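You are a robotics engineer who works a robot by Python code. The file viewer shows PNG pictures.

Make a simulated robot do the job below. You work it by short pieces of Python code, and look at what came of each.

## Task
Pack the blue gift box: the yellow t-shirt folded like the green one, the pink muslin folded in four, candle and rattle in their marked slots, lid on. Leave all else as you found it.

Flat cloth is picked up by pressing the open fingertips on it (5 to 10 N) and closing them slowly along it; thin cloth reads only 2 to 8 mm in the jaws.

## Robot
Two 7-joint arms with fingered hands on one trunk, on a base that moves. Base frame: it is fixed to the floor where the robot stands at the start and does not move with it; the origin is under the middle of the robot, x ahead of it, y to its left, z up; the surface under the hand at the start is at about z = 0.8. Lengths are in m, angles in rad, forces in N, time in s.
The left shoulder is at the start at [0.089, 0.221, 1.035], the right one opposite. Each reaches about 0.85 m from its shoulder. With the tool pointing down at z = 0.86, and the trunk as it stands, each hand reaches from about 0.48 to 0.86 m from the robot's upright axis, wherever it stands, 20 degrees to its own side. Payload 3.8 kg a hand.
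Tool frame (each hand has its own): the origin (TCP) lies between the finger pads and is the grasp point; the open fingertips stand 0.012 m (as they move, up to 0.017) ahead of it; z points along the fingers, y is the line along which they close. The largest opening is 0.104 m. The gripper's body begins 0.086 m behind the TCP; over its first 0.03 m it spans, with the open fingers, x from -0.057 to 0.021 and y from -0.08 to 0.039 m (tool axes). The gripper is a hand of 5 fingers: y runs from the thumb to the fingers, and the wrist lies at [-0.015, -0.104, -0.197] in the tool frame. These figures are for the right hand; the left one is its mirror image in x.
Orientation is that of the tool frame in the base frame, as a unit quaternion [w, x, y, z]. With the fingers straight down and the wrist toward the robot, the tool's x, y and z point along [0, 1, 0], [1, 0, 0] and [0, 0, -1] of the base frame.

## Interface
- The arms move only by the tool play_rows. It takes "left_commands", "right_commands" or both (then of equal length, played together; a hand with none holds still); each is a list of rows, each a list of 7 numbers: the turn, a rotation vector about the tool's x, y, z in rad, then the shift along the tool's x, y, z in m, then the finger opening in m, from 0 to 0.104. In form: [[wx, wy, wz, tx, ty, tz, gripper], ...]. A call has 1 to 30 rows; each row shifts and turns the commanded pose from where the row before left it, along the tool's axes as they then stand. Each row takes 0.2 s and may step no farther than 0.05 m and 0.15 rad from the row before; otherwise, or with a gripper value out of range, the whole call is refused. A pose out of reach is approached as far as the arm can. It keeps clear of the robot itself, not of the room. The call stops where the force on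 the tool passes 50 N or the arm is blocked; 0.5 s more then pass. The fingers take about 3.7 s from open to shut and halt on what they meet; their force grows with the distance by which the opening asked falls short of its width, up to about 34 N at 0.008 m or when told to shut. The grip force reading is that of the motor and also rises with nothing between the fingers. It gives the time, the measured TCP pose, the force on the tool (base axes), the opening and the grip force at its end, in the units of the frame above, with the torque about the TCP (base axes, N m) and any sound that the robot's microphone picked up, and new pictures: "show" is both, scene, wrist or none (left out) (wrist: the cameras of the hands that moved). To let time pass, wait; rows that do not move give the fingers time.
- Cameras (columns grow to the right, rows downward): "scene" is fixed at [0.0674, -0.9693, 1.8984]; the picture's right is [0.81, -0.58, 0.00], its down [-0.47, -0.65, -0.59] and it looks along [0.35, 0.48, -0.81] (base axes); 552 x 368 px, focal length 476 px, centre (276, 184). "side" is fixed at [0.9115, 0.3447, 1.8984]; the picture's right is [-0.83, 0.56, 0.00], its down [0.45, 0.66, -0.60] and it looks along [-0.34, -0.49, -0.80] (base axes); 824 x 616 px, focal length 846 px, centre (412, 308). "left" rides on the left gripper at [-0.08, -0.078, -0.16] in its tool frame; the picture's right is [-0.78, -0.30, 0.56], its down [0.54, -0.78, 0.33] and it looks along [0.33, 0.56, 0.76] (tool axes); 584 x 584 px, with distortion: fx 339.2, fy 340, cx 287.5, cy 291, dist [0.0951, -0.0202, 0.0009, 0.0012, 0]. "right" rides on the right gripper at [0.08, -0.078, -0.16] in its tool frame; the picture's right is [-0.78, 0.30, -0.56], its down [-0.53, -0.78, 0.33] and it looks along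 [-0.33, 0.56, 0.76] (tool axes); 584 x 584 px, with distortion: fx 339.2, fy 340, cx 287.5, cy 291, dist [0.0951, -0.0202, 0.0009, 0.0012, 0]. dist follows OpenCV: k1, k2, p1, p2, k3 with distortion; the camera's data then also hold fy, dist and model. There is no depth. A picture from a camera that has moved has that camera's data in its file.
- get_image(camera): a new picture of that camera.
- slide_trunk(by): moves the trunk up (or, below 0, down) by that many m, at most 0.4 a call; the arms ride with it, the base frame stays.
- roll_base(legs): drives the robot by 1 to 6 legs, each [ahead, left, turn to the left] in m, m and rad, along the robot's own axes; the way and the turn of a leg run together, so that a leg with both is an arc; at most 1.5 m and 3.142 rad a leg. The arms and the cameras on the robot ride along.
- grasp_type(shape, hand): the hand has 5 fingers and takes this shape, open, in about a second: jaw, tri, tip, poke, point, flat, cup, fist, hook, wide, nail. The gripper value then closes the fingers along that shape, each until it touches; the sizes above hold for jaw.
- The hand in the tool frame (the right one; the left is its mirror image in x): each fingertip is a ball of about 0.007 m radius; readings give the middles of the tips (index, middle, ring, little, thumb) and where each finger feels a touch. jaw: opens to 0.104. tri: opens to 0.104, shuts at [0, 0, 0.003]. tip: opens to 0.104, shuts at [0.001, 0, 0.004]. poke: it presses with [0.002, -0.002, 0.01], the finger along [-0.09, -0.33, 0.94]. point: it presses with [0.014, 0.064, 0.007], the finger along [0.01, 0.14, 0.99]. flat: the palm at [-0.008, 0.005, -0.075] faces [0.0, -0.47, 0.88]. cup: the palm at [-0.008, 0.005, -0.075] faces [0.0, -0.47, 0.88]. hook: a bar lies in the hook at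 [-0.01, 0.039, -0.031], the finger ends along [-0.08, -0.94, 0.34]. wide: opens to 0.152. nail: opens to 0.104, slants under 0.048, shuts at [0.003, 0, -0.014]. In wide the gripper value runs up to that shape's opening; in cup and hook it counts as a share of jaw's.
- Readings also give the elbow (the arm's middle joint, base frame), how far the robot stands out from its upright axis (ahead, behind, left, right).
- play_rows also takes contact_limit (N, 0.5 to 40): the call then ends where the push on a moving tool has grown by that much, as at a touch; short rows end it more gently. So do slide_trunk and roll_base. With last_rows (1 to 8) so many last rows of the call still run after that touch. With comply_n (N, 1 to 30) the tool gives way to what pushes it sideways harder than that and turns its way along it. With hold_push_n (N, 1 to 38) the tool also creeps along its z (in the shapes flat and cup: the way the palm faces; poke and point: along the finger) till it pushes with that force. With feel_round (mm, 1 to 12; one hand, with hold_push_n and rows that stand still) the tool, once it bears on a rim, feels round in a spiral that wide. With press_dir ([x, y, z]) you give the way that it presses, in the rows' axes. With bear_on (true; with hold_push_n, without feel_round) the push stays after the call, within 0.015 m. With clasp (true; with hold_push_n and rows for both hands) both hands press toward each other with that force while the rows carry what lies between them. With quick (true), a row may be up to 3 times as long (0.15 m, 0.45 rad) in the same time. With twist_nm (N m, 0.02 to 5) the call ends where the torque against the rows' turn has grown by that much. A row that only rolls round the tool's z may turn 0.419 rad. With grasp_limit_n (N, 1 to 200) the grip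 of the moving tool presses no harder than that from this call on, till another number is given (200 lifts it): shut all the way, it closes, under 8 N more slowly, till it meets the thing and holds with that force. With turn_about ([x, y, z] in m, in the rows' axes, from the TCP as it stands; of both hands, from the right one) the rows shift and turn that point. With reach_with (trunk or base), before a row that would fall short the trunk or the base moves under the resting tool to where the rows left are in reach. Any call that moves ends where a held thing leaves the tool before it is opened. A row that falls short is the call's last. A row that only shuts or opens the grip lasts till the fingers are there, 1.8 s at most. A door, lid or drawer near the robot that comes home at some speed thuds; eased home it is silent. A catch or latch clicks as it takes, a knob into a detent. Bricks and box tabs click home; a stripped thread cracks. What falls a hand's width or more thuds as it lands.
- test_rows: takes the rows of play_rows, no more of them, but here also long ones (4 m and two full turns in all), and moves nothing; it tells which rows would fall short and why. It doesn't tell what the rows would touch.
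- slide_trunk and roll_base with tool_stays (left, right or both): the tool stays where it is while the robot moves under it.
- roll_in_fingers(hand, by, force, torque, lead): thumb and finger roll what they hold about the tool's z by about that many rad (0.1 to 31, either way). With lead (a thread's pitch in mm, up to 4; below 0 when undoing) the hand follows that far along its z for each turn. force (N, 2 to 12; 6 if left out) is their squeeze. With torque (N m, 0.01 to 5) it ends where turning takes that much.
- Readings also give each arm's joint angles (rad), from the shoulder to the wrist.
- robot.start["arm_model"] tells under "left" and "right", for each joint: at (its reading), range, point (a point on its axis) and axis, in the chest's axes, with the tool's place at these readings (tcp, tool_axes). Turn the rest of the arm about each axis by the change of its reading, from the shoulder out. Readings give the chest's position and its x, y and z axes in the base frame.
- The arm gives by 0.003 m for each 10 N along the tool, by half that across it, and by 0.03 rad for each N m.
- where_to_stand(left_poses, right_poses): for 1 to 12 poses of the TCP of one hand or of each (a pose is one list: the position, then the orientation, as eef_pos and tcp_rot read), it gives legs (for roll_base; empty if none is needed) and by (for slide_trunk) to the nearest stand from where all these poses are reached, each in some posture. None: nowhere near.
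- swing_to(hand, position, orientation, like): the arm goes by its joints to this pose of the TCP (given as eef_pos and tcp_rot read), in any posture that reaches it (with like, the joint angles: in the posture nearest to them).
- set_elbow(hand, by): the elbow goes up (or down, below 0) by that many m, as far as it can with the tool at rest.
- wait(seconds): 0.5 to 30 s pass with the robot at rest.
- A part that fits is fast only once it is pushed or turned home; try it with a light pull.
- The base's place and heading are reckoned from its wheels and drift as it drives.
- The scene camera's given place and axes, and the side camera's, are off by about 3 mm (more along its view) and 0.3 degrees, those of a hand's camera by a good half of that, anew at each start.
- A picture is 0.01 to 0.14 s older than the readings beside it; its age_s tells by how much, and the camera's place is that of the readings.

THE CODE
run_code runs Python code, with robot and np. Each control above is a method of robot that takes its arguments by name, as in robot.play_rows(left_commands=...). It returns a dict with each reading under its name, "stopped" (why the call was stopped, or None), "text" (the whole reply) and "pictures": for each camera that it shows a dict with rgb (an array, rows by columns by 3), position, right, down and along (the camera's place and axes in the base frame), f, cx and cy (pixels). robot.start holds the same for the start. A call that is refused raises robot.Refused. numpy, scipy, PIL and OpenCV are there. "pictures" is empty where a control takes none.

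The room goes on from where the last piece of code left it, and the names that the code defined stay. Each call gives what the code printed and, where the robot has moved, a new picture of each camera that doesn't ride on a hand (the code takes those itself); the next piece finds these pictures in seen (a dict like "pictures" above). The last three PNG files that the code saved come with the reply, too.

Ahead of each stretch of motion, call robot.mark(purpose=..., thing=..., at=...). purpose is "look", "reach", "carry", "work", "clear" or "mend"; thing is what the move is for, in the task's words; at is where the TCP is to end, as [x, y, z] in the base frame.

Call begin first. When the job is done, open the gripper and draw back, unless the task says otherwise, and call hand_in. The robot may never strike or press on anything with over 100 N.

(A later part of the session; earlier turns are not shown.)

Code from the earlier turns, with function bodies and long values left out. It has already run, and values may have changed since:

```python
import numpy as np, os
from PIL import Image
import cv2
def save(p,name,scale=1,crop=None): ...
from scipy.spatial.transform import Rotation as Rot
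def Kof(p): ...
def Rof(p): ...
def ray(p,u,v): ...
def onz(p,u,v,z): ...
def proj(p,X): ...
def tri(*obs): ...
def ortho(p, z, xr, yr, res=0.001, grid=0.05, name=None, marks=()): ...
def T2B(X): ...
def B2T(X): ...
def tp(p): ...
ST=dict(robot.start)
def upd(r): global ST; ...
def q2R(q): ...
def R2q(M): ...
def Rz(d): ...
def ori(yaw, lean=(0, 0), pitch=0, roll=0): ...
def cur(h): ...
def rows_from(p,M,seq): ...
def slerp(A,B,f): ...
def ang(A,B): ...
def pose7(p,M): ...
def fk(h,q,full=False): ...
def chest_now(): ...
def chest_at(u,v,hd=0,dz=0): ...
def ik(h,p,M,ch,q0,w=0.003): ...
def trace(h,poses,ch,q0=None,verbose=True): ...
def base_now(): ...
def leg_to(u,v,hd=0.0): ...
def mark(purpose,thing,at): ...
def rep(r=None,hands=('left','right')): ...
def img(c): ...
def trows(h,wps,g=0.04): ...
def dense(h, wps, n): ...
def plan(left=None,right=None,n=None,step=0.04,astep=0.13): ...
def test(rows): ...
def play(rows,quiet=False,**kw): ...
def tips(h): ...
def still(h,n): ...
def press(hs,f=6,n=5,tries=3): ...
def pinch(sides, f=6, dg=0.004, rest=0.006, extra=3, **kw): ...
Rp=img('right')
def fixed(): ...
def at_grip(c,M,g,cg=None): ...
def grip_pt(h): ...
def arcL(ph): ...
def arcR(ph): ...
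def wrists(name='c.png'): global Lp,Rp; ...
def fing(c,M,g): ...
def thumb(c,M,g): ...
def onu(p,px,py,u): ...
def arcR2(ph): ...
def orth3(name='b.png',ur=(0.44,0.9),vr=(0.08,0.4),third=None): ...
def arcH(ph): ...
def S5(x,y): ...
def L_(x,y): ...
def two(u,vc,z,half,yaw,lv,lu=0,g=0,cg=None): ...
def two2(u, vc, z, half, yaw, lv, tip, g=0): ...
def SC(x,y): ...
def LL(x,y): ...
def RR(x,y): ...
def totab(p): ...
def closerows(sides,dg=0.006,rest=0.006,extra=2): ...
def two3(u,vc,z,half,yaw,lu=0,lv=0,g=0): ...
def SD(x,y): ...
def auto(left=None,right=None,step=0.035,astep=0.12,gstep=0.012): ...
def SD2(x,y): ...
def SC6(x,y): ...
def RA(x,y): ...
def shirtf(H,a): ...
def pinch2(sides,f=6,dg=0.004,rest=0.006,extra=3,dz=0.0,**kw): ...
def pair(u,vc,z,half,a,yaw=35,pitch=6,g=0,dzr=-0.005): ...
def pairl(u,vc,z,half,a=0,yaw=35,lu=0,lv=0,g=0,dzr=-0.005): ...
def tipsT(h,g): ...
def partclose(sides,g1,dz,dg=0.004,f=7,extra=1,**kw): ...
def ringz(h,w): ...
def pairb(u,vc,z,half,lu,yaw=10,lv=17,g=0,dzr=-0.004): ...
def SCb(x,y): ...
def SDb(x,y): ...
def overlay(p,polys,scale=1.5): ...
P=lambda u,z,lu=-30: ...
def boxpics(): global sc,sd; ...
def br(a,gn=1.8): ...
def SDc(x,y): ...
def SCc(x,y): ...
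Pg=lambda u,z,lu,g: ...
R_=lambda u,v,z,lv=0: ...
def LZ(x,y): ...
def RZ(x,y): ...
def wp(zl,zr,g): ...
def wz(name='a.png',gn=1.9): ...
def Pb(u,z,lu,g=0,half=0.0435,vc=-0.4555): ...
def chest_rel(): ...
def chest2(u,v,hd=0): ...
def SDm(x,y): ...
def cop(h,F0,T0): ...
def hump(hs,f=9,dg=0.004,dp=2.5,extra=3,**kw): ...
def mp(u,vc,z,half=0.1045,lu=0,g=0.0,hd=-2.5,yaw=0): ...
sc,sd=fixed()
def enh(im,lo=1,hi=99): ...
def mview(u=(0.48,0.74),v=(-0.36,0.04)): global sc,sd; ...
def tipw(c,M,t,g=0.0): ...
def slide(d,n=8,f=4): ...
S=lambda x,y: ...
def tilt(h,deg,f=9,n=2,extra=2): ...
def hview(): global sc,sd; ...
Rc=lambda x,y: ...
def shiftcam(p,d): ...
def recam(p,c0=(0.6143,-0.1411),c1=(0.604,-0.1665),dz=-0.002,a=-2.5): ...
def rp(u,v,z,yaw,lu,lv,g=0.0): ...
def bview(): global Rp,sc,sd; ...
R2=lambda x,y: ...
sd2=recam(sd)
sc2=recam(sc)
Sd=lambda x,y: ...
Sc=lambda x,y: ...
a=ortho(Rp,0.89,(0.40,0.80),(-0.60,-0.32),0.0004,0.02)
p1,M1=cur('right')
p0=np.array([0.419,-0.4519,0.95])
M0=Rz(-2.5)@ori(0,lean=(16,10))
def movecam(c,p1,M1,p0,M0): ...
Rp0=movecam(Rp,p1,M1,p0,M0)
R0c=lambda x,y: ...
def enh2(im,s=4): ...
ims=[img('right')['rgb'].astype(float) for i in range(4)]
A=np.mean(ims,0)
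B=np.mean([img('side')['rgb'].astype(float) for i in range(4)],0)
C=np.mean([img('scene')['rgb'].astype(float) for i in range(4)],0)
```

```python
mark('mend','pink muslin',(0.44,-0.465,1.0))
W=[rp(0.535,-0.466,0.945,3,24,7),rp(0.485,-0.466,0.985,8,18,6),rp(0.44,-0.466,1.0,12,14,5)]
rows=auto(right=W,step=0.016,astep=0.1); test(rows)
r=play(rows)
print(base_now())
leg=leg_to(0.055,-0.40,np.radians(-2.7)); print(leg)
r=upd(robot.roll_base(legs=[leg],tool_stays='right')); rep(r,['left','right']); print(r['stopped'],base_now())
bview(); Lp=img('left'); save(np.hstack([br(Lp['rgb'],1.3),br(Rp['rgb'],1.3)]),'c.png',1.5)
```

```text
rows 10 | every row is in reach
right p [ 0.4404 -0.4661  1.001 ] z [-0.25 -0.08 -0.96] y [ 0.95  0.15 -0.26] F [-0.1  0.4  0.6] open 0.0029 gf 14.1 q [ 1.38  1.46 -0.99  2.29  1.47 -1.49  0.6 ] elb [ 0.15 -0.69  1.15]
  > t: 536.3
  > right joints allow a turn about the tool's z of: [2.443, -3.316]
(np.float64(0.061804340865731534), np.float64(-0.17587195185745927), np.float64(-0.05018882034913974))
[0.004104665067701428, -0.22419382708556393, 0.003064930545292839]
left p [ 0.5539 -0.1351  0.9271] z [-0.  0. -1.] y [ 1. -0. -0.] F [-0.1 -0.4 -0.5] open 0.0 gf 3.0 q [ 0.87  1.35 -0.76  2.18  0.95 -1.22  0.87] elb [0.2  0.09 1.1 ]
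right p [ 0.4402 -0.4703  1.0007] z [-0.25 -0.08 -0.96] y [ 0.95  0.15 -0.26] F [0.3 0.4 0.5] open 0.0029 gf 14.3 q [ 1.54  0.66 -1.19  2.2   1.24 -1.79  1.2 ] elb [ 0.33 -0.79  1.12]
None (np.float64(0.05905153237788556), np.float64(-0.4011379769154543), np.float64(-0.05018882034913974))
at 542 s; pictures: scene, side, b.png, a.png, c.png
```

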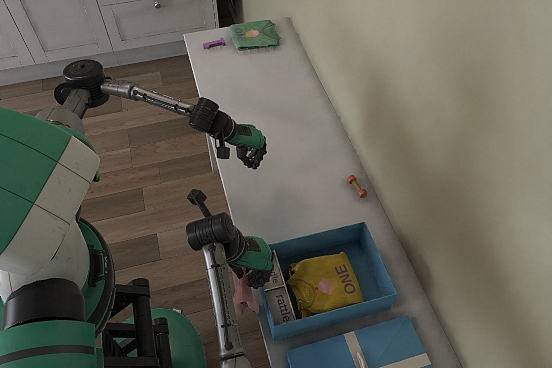

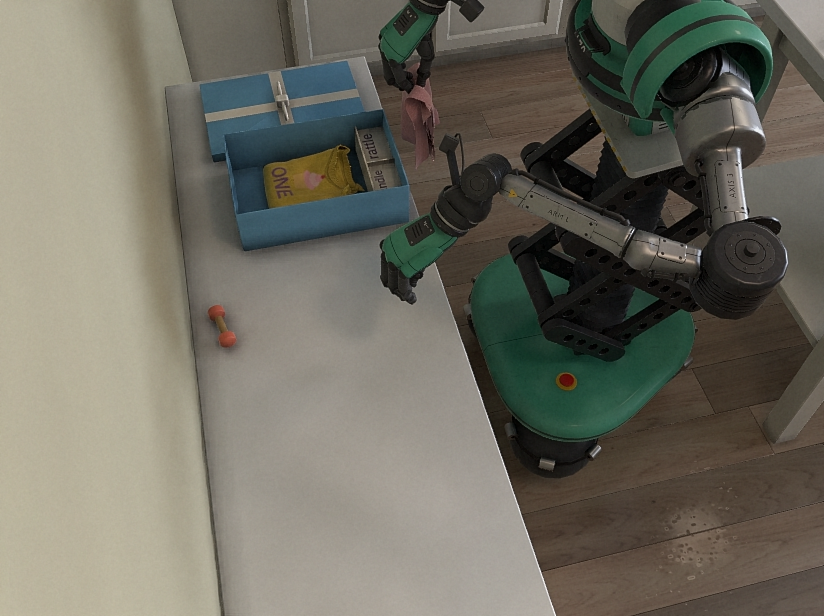

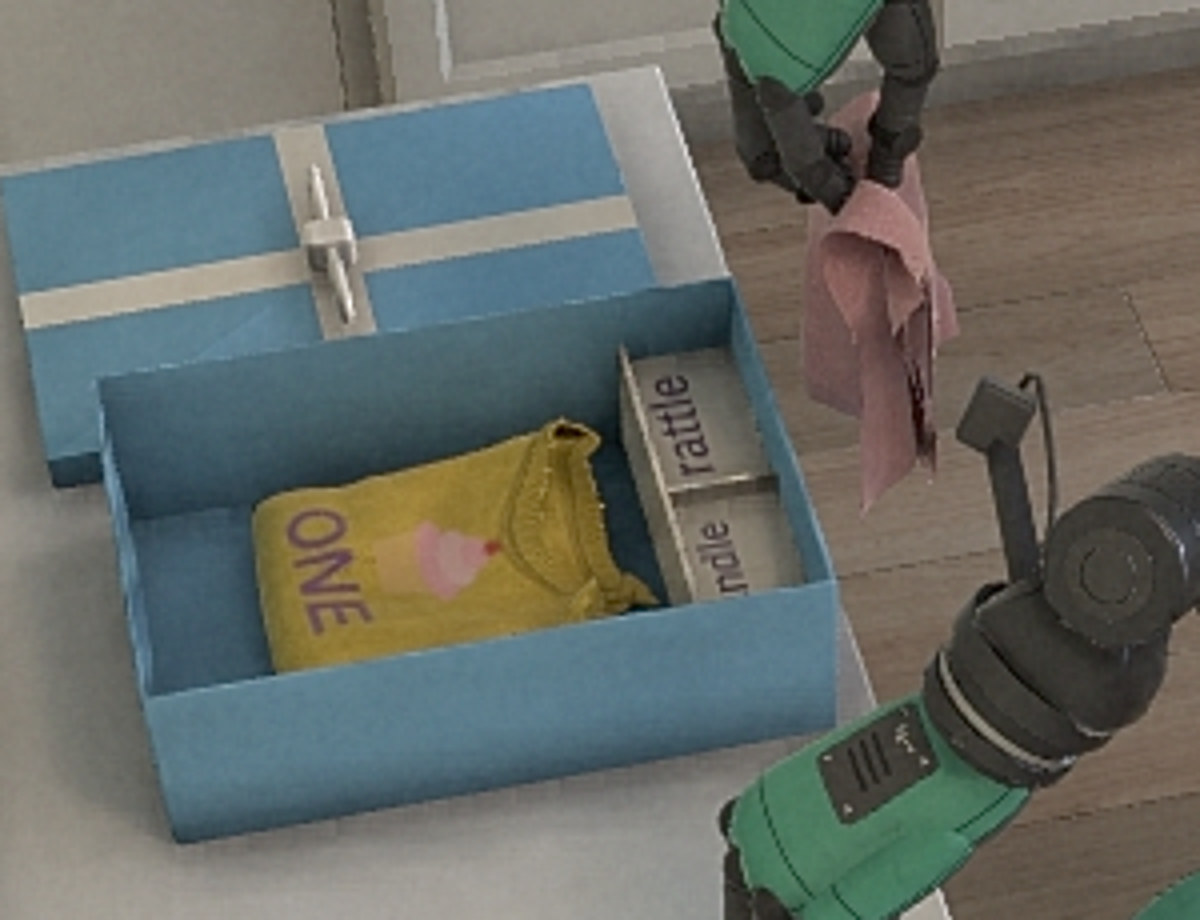

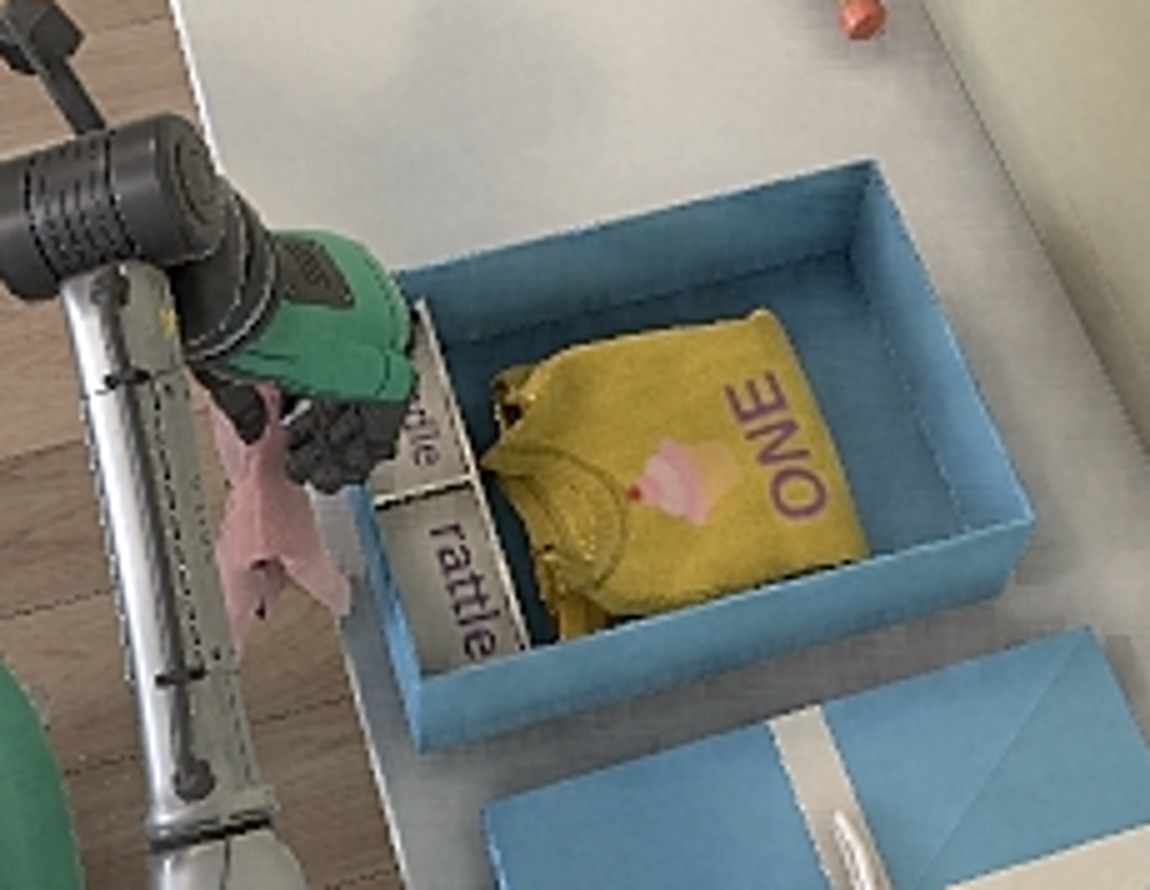

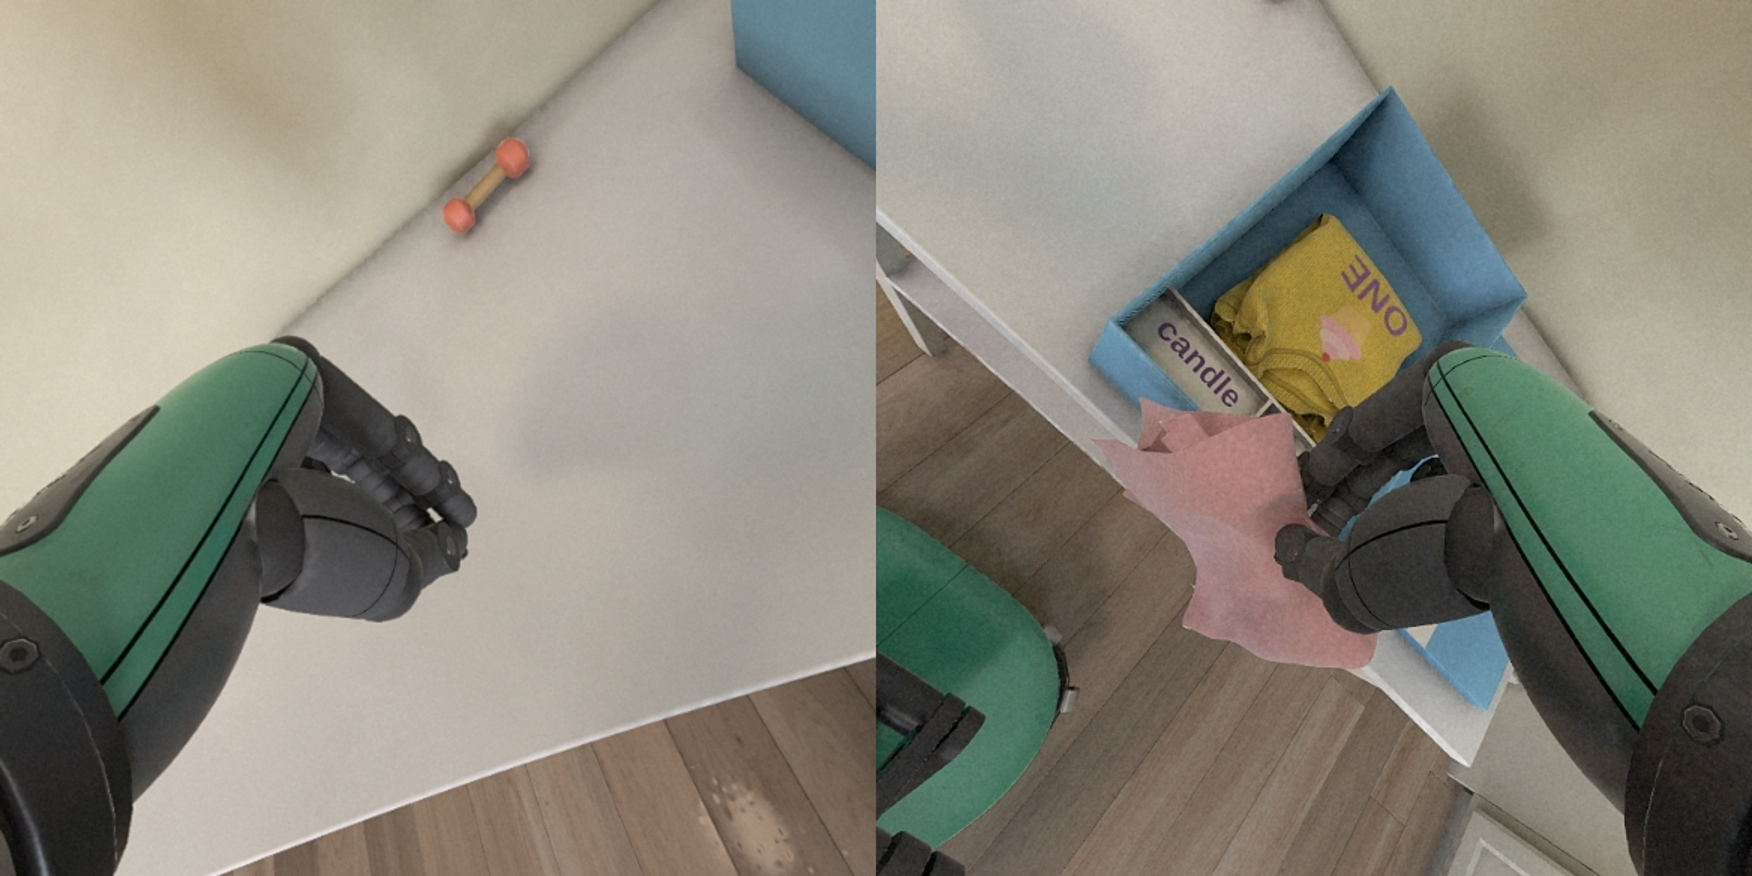

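```python
def lp(u,v,z,yaw,lu,lv,g=0.0,hd=8):
    return (np.array([u,v,z]),Rz(hd)@Rot.from_rotvec([0,np.radians(lu),0]).as_matrix()@ori(yaw,lean=(0,lv)),g)
W=[lp(0.47,-0.24,1.0,-4,6,22,0.02,hd=4),lp(0.432,-0.345,1.02,-8,12,45,0.034)]
rows=auto(left=W,step=0.025,astep=0.11); test(rows)
p,M,_=W[-1]; print('Lcam',p+M@[-0.08,-0.078,-0.16]); p,M=cur('right'); print('Rcam',p+M@[0.08,-0.078,-0.16])
test(auto(left=W+[lp(0.436,-0.40,0.995,-8,12,45,0.034)],step=0.025,astep=0.11))
```

```text
rows 11 | left hand would fall short: row 9, 10, 11 (row 9: joint 4 at its end (1 is at the shoulder); short by 0.025 m and 0.087 rad; the last pose is in reach with the trunk moved by 0.1 m; with reach_with the robot looks for a place from which the rows are in reach)
Lcam [ 0.3706 -0.2882  1.1963]
Rcam [ 0.3932 -0.3905  1.1725]
rows 14 | left hand would fall short: row 9, 10, 11 (row 9: joint 4 at its end (1 is at the shoulder); short by 0.024 m and 0.087 rad; the last pose is in reach with the trunk moved by 0.05 m; with reach_with the robot looks for a place from which the rows are in reach)
at 542 s; pictures: scene, side
```

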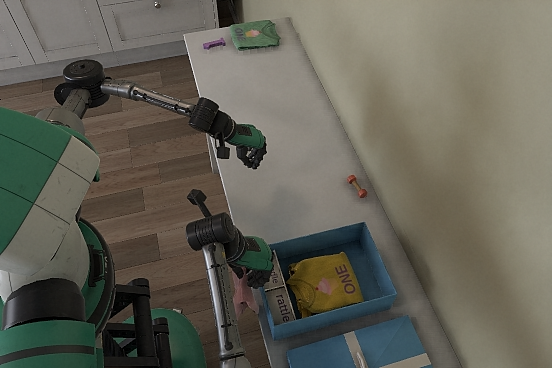

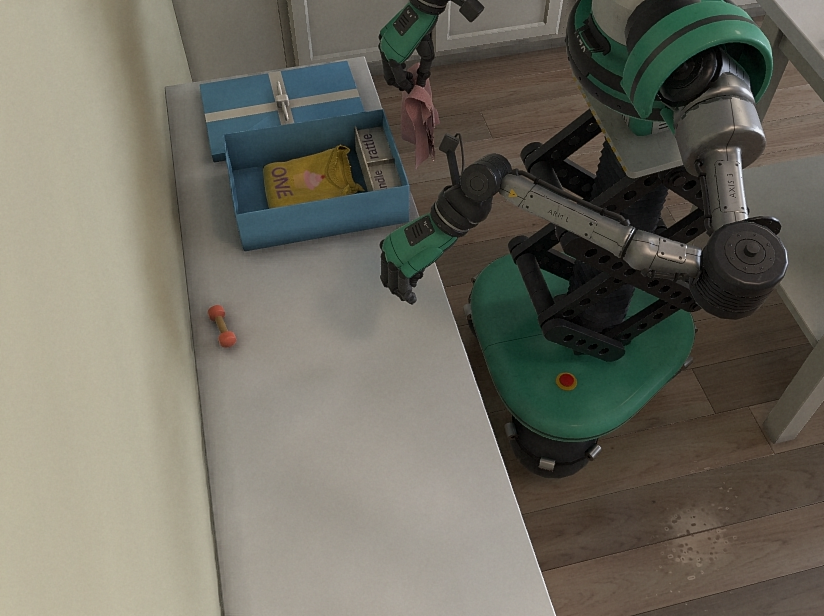

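```python
for hd,lu,lv,yaw in((0,20,40,-8),(-8,15,45,-8),(-5,22,45,-5),(0,28,40,-8)):
    W=[lp(0.48,-0.24,1.0,-4,lu/2,lv/2,0.02,hd=hd/2),lp(0.445,-0.345,1.015,yaw,lu,lv,0.034,hd=hd),lp(0.438,-0.40,0.995,yaw,lu,lv,0.034,hd=hd)]
    p,M,_=W[-1]; print(hd,lu,lv,'Lcam',p+M@[-0.08,-0.078,-0.16],'wrist',p+M@[0.015,-0.104,-0.197],'y',M[:,1])
    test(auto(left=W,step=0.025,astep=0.11))
```

```text
0 20 40 Lcam [ 0.4119 -0.3495  1.1817] wrist [ 0.3884 -0.2509  1.1536] y [ 0.9611 -0.1066 -0.2546]
rows 13 | every row is in reach
-8 15 45 Lcam [ 0.4039 -0.3298  1.1738] wrist [ 0.3941 -0.2322  1.1356] y [ 0.9587 -0.2341 -0.1612]
rows 13 | every row is in reach
-5 22 45 Lcam [ 0.4266 -0.3372  1.1794] wrist [ 0.4028 -0.24    1.1467] y [ 0.9378 -0.1439 -0.316 ]
rows 13 | every row is in reach
0 28 40 Lcam [ 0.4381 -0.3495  1.1835] wrist [ 0.4109 -0.2509  1.159 ] y [ 0.9164 -0.1066 -0.3859]
rows 13 | every row is in reach
at 542 s; pictures: scene, side
```

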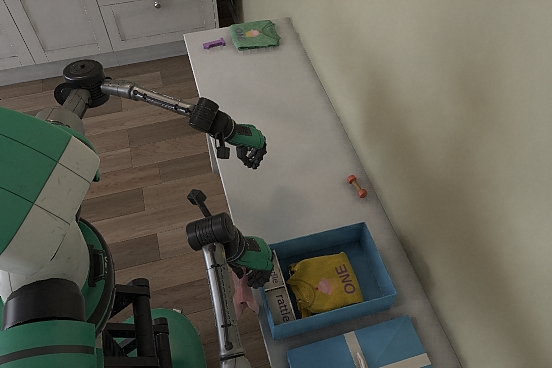

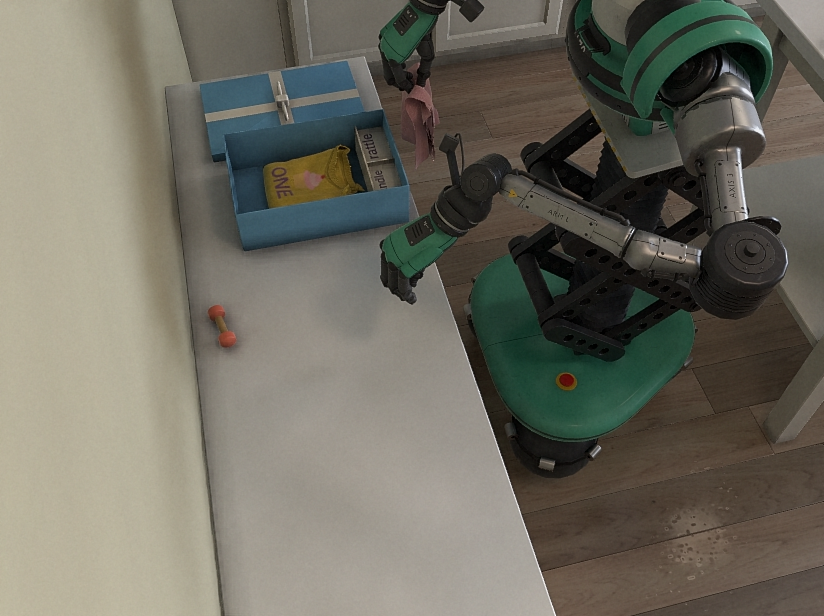

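```python
mark('mend','pink muslin',(0.438,-0.40,0.995))
hd,lu,lv,yaw=-5,18,48,-5
W=[lp(0.48,-0.24,1.0,-4,lu/2,lv/2,0.02,hd=hd/2),lp(0.445,-0.348,1.012,yaw,lu,lv,0.034,hd=hd)]
rows=auto(left=W,step=0.025,astep=0.11); test(rows)
r=play(rows)
def two():
    global Lp,Rp,sc,sd
    Lp=img('left'); Rp=img('right'); sc,sd=fixed()
    save(br(Lp['rgb'][200:584,200:584],1.3),'a.png',3); save(br(Rp['rgb'][200:584,0:384],1.3),'c.png',3)
    save(br(sd['rgb'][30:230,330:530],1.4),'b.png',5)
two()
```

```text
rows 11 | every row is in reach
left p [ 0.4449 -0.3483  1.0122] z [-0.27 -0.72 -0.63] y [ 0.96 -0.15 -0.24] F [ 0.5 -0.1 -0.4] open 0.0322 gf 0.0 q [ 0.82  1.25 -0.64  2.4   1.47 -0.94  1.3 ] elb [0.22 0.09 1.08]
  > t: 544.4
  > left joints allow a turn about the tool's z of: [4.014, -1.92]
at 544 s; pictures: scene, side, a.png, c.png, b.png
```

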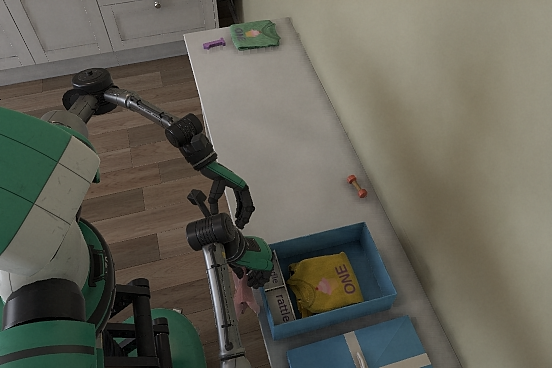

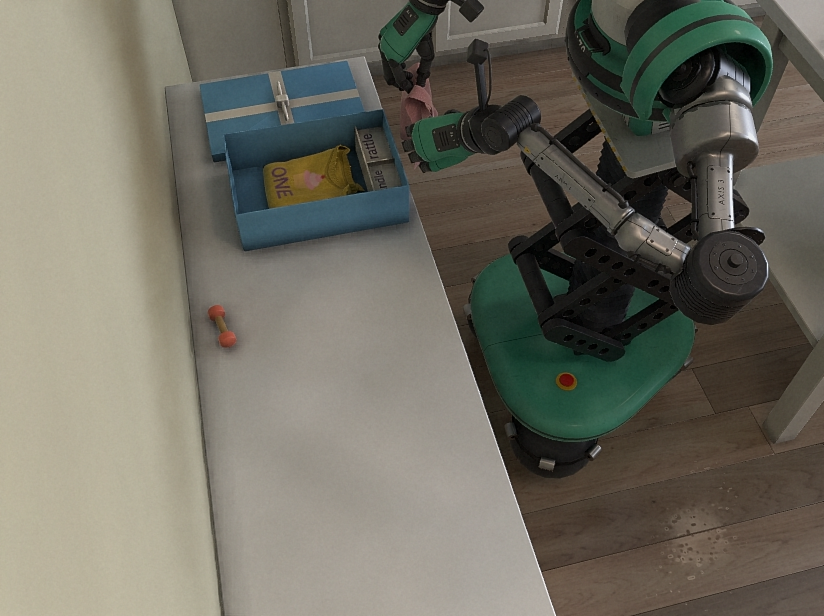

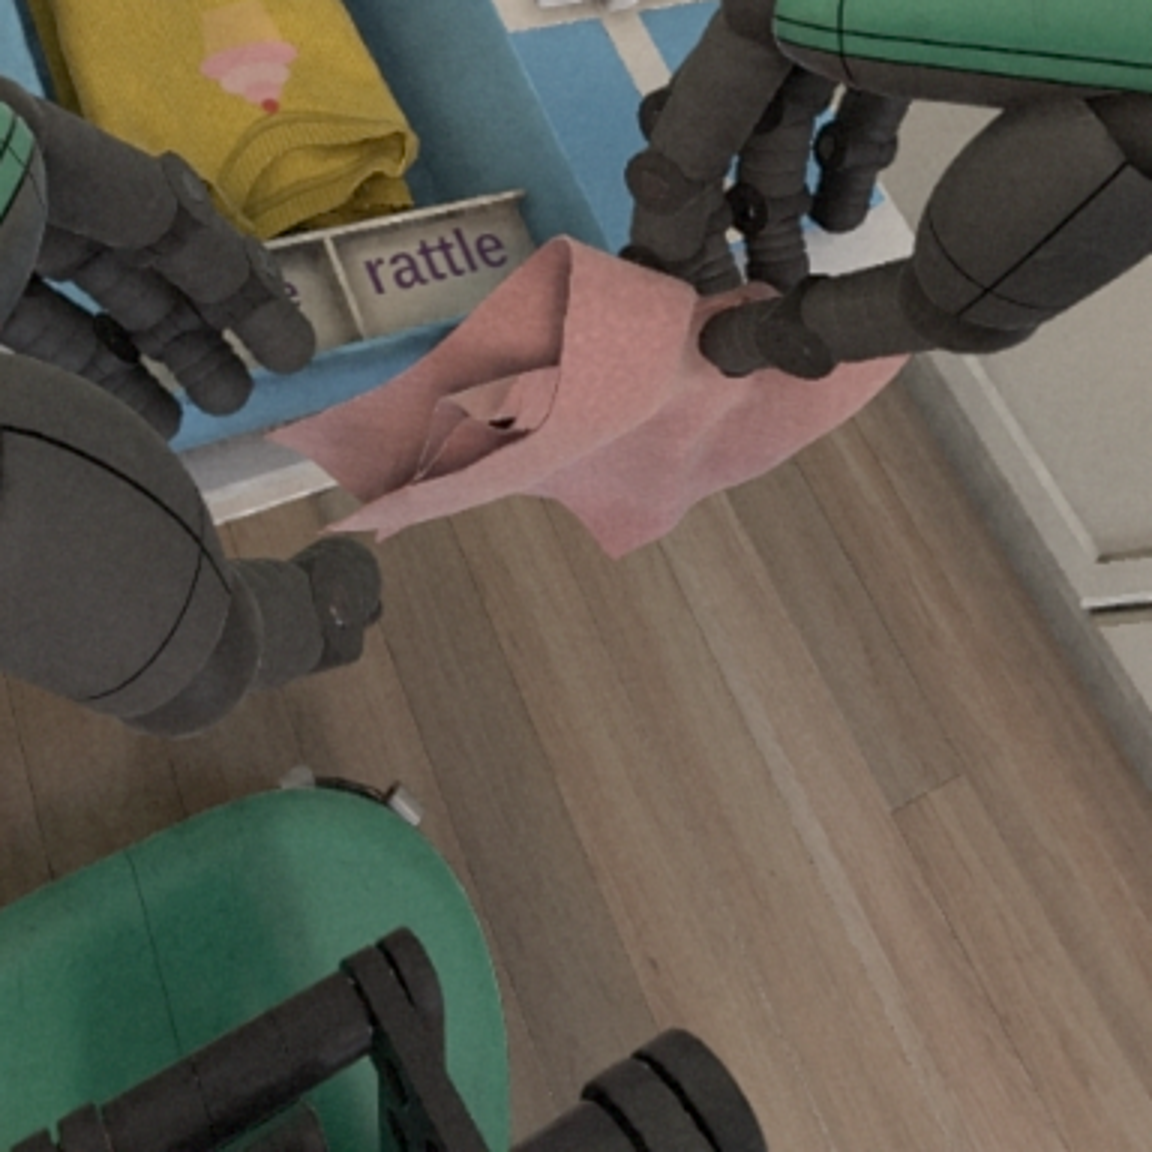

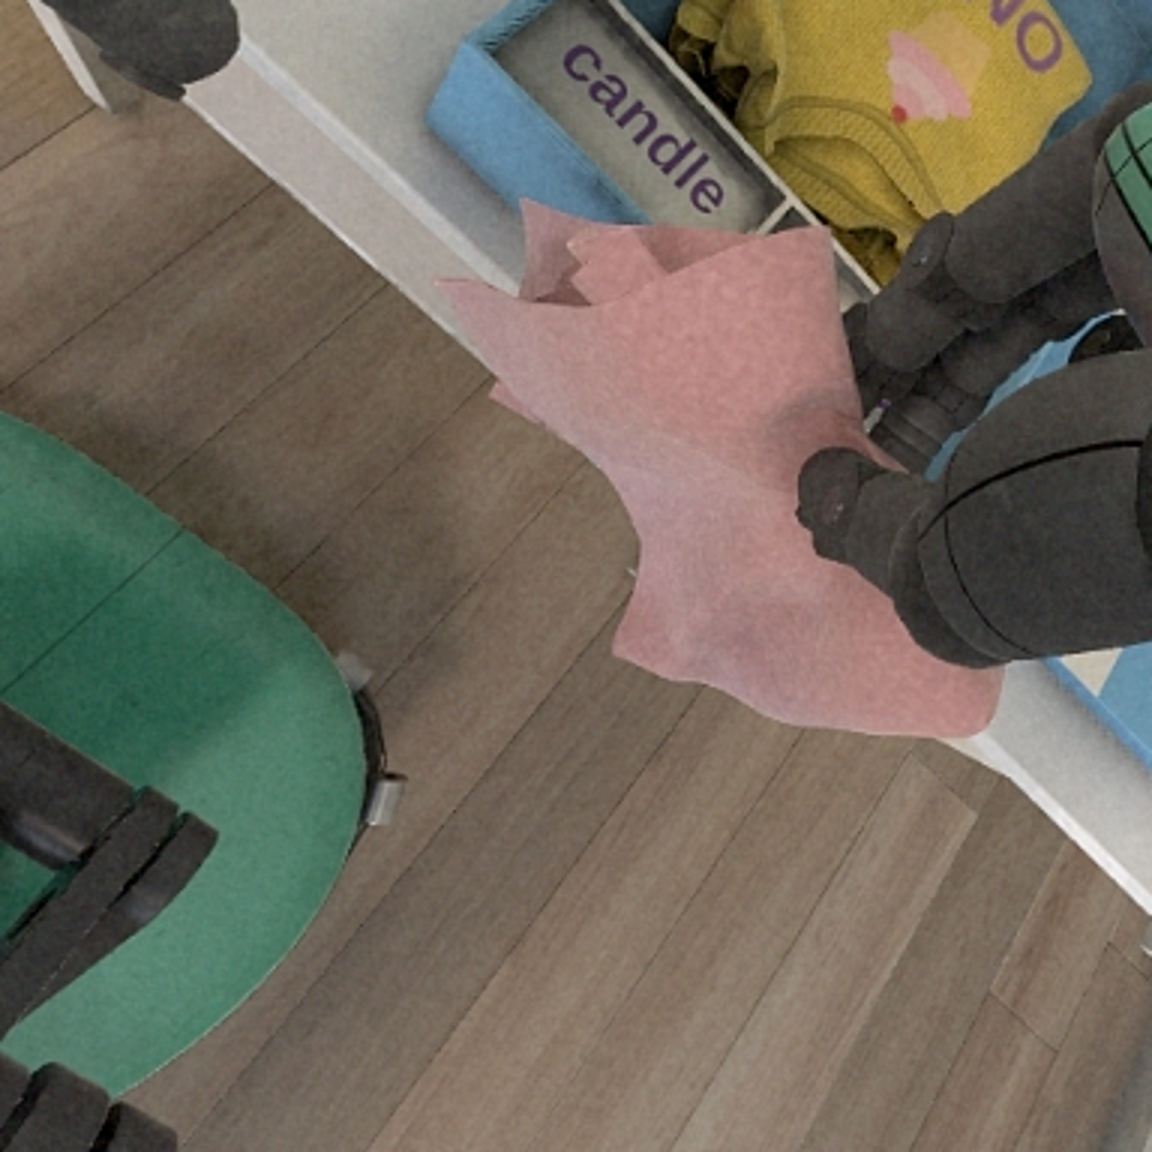

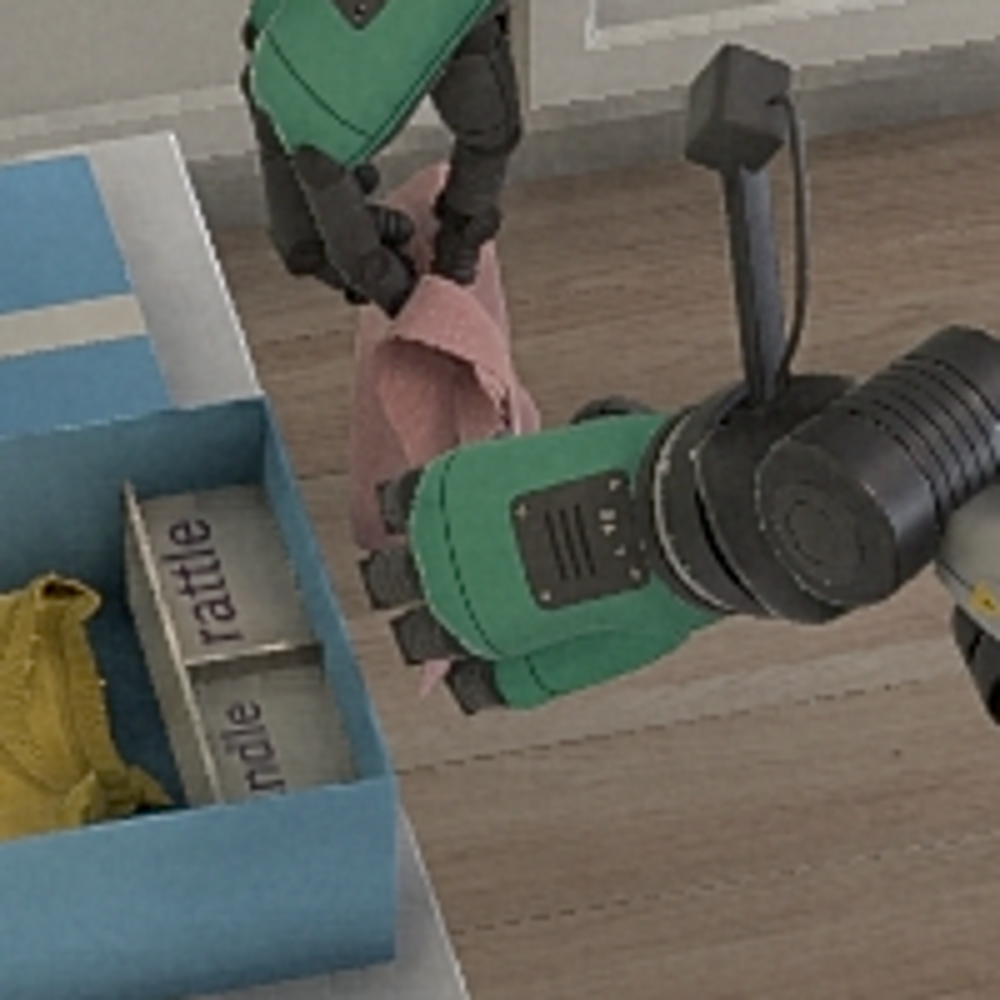

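```python
Lc=lambda x,y,c=None:(Lp if c is None else c,200+x/3-0.33,200+y/3-0.33)
Rc=lambda x,y,c=None:(Rp if c is None else c,x/3-0.33,200+y/3-0.33)
# calibrate the right camera into the left arm's frame with the right thumb tip as seen by the left camera
pr,Mr=cur('right'); th=pr+Mr@np.array(ST['right_fingertips'][4])
print('thumb pred in L',(proj(Lp,np.array([th]))-200)*3, 'with offset',(proj(Lp,np.array([th+[0.010,0,0.007]]))-200)*3)
for d in([0,0,0],[0.010,0,0.007],[0.008,0.003,0.007]):
    q=dict(Rp); q['position']=np.array(Rp['position'])+d
    print(d)
    for n,(a,b) in dict(A=((565,237),(830,228)),C=((270,437),(523,198)),D=((327,530),(437,281)),E=((378,541),(490,397)),I=((618,557),(613,652)),B1=((445,398),(572,243)),B2=((520,378),(635,232)),B3=((515,430),(572,278))).items():
        print(' ',n,tri(Lc(*a),Rc(*b,q)))
```

```text
thumb pred in L [[740.1129 351.1047]] with offset [[738.6341 302.6722]]
[0, 0, 0]
  A (array([ 0.4726, -0.4393,  1.0033]), [0.0013, 0.0013])
  C (array([ 0.4702, -0.3997,  0.8802]), [0.0014, 0.0014])
  D (array([ 0.4355, -0.3983,  0.8986]), [0.0013, 0.0013])
  E (array([ 0.4272, -0.4326,  0.8554]), [0.0023, 0.0023])
  I (array([ 0.393 , -0.4994,  0.8837]), [0.0024, 0.0024])
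  B1 (array([ 0.4484, -0.4096,  0.9712]), [0.0035, 0.0035])
  B2 (array([ 0.4462, -0.4126,  1.0002]), [0.0002, 0.0002])
  B3 (array([ 0.436 , -0.4112,  0.9912]), [0.001, 0.001])
[0.01, 0, 0.007]
  A (array([ 0.4763, -0.437 ,  1.0104]), [0.0046, 0.0046])
  C (array([ 0.4743, -0.3983,  0.8885]), [0.0042, 0.0042])
  D (array([ 0.4403, -0.397 ,  0.9053]), [0.004, 0.004])
  E (array([ 0.4322, -0.4317,  0.8604]), [0.0029, 0.0029])
  I (array([ 0.3979, -0.501 ,  0.8833]), [0.0027, 0.0027])
  B1 (array([ 0.4531, -0.4084,  0.9764]), [0.0022, 0.0022])
  B2 (array([ 0.4508, -0.411 ,  1.0064]), [0.0055, 0.0055])
  B3 (array([ 0.4409, -0.4099,  0.9966]), [0.0045, 0.0045])
[0.008, 0.003, 0.007]
  A (array([ 0.4743, -0.4336,  1.0133]), [0.0034, 0.0034])
  C (array([ 0.472 , -0.3954,  0.8945]), [0.0029, 0.0029])
  D (array([ 0.4387, -0.3941,  0.9111]), [0.0027, 0.0027])
  E (array([ 0.4307, -0.428 ,  0.8674]), [0.0017, 0.0017])
  I (array([ 0.3972, -0.4958,  0.89  ]), [0.0014, 0.0014])
  B1 (array([ 0.4513, -0.4053,  0.9807]), [0.0009, 0.0009])
  B2 (array([ 0.4491, -0.408 ,  1.0097]), [0.0042, 0.0042])
  B3 (array([ 0.4393, -0.4068,  1.0002]), [0.0032, 0.0032])
at 544 s; pictures: none, as the robot has not moved
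```

```python
def polyd(P,n=20):
    P=np.array(P,float); return np.vstack([np.linspace(a,b,n,endpoint=False) for a,b in zip(P[:-1],P[1:])]+[P[-1:]])
def match(Ls,Rs,n=20):
    Rd=polyd(Rs,n); out=[]
    for a in Ls:
        best=min((tri(Lc(*a),Rc(*b)) + (b,) for b in Rd),key=lambda t:t[1][0])
        print(a,best[0],best[1],best[2].round()); out.append(best[0])
    return out
print('D edge'); De=match([(570,270),(568,310),(558,370),(548,415),(520,438),(470,460),(420,483)],[(830,228),(750,240),(670,272),(600,303),(560,305),(520,298),(470,280),(437,281)])
print('C edge'); Ce=match([(520,265),(470,315),(400,375),(330,412)],[(830,228),(750,234),(640,226),(580,220),(523,198)])
Image.fromarray(np.hstack([enh2(Lp['rgb'][270:390,310:420],8),enh2(Rp['rgb'][240:360,150:290],8)])).save('a.png')
print(ST['left_fingertips'])
```

```text
D edge
(570, 270) [ 0.4652 -0.4342  1.0065] [0.0001, 0.0001] [802. 232.]
(568, 310) [ 0.456  -0.427   1.0078] [0.0001, 0.0001] [746. 242.]
(558, 370) [ 0.4451 -0.4217  1.0019] [0.0, 0.0] [674. 270.]
(548, 415) [ 0.4373 -0.4184  0.9957] [0.0002, 0.0002] [621. 294.]
(520, 438) [ 0.4355 -0.4173  0.9833] [0.0, 0.0] [590. 304.]
(470, 460) [ 0.4364 -0.4163  0.9606] [0.0, 0.0] [560. 305.]
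(420, 483) [ 0.4371 -0.4127  0.938 ] [0.0001, 0.0001] [526. 299.]
C edge
(520, 265) [ 0.4755 -0.44    0.984 ] [0.0001, 0.0001] [802. 230.]
(470, 315) [ 0.4709 -0.4321  0.9658] [0.0002, 0.0002] [728. 232.]
(400, 375) [ 0.4667 -0.4205  0.9391] [0.0001, 0.0001] [640. 226.]
(330, 412) [ 0.4692 -0.4134  0.902 ] [0.0, 0.0] [583. 220.]
[[-0.0056, 0.0244, 0.0036], [0.0115, 0.0237, 0.0043], [0.0269, 0.0236, 0.0014], [0.0427, 0.0267, -0.0119], [-0.0005, -0.0251, 0.0035]]
at 544 s; pictures: a.png
```

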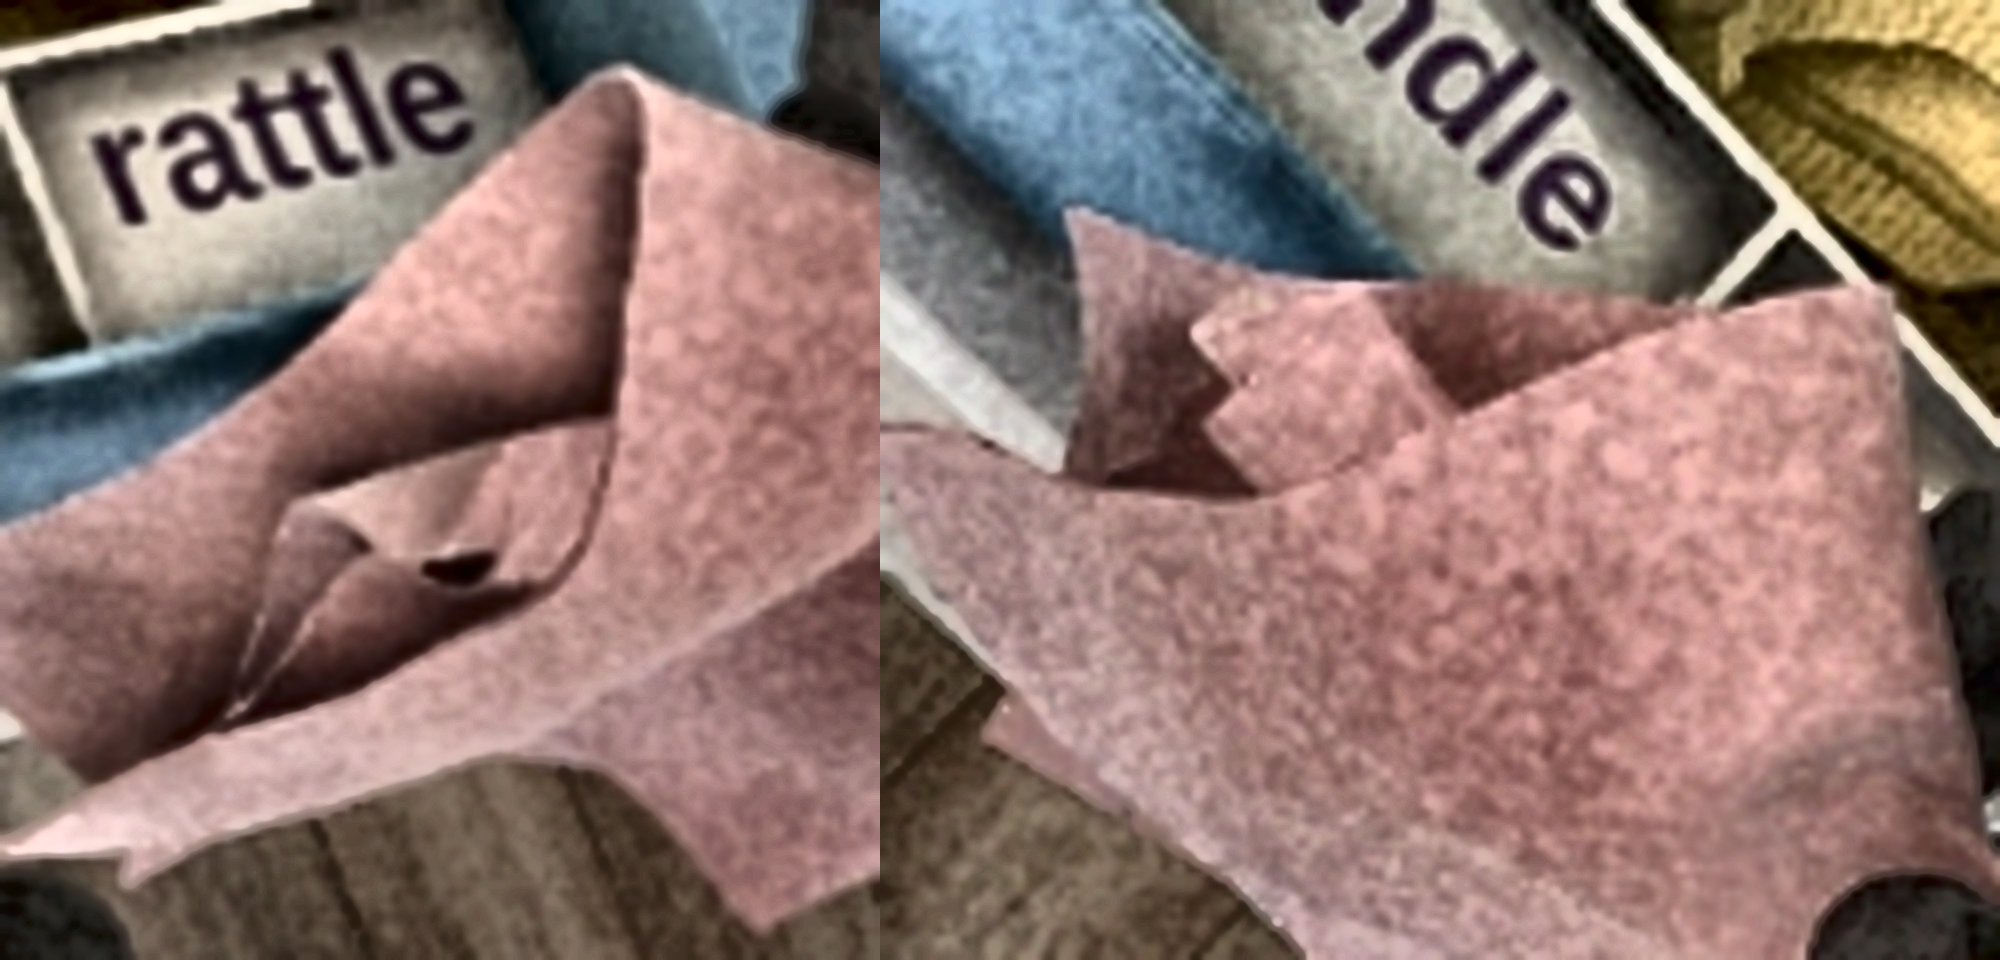

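```python
Le=lambda x,y:((310+x/8-0.44-200+0.33)*3,(270+y/8-0.44-200+0.33)*3)
Re=lambda x,y:((150+(x-880)/8-0.44+0.33)*3,(240+y/8-0.44-200+0.33)*3)
print('inner raw edge')
match([Le(*p) for p in [(300,503),(335,515),(372,550),(420,575),(460,587),(495,560),(470,550),(425,570)]],[Re(*p) for p in [(1370,290),(1260,290),(1192,332),(1240,385),(1205,425),(1260,492)]])
print('epipolar lines in the right picture')
im=enh2(Rp['rgb'][240:360,150:290],8); iml=enh2(Lp['rgb'][270:390,310:420],8)
cols=[(255,0,0),(0,255,0),(0,0,255),(255,255,0),(0,255,255)]
for c,pt in zip(cols,[(300,503),(372,550),(460,587),(495,558),(425,570)]):
    o,d=ray(*Lc(*Le(*pt))); cv2.circle(iml,pt,5,c,-1)
    for z in np.arange(0.95,1.021,0.005):
        P=o+d*(z-o[2])/d[2]; q=proj(Rp,np.array([P]))[0]; x,y=(q[0]-150+0.44)*8,(q[1]-240+0.44)*8
        cv2.circle(im,(int(x),int(y)),3,c,-1)
        if abs(z*100-round(z*100))<0.01: cv2.putText(im,'%d'%round(z*100),(int(x)+3,int(y)-3),0,0.4,c,1)
Image.fromarray(np.hstack([iml,im])).save('a.png')
```

```text
inner raw edge
(442.1700000000001, 398.2950000000001) [ 0.4525 -0.4121  0.968 ] [0.0001, 0.0001] [607. 228.]
(455.2950000000001, 402.7950000000001) [ 0.4492 -0.4101  0.9757] [0.0, 0.0] [598. 228.]
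(469.1700000000001, 415.9200000000001) [ 0.4444 -0.4081  0.9821] [0.0, 0.0] [582. 235.]
(487.1700000000001, 425.2950000000001) [ 0.4402 -0.4068  0.9892] [0.0, 0.0] [570. 242.]
(502.1700000000001, 429.7950000000001) [ 0.4384 -0.4115  0.9869] [0.0, 0.0] [581. 269.]
(515.2950000000001, 419.6700000000001) [ 0.4382 -0.406   1.0013] [0.0, 0.0] [577. 238.]
(505.9200000000001, 415.9200000000001) [ 0.4399 -0.4065  0.9979] [0.0, 0.0] [581. 236.]
(489.0450000000001, 423.4200000000001) [ 0.4404 -0.4068  0.9902] [0.0, 0.0] [573. 240.]
epipolar lines in the right picture
at 544 s; pictures: a.png
```

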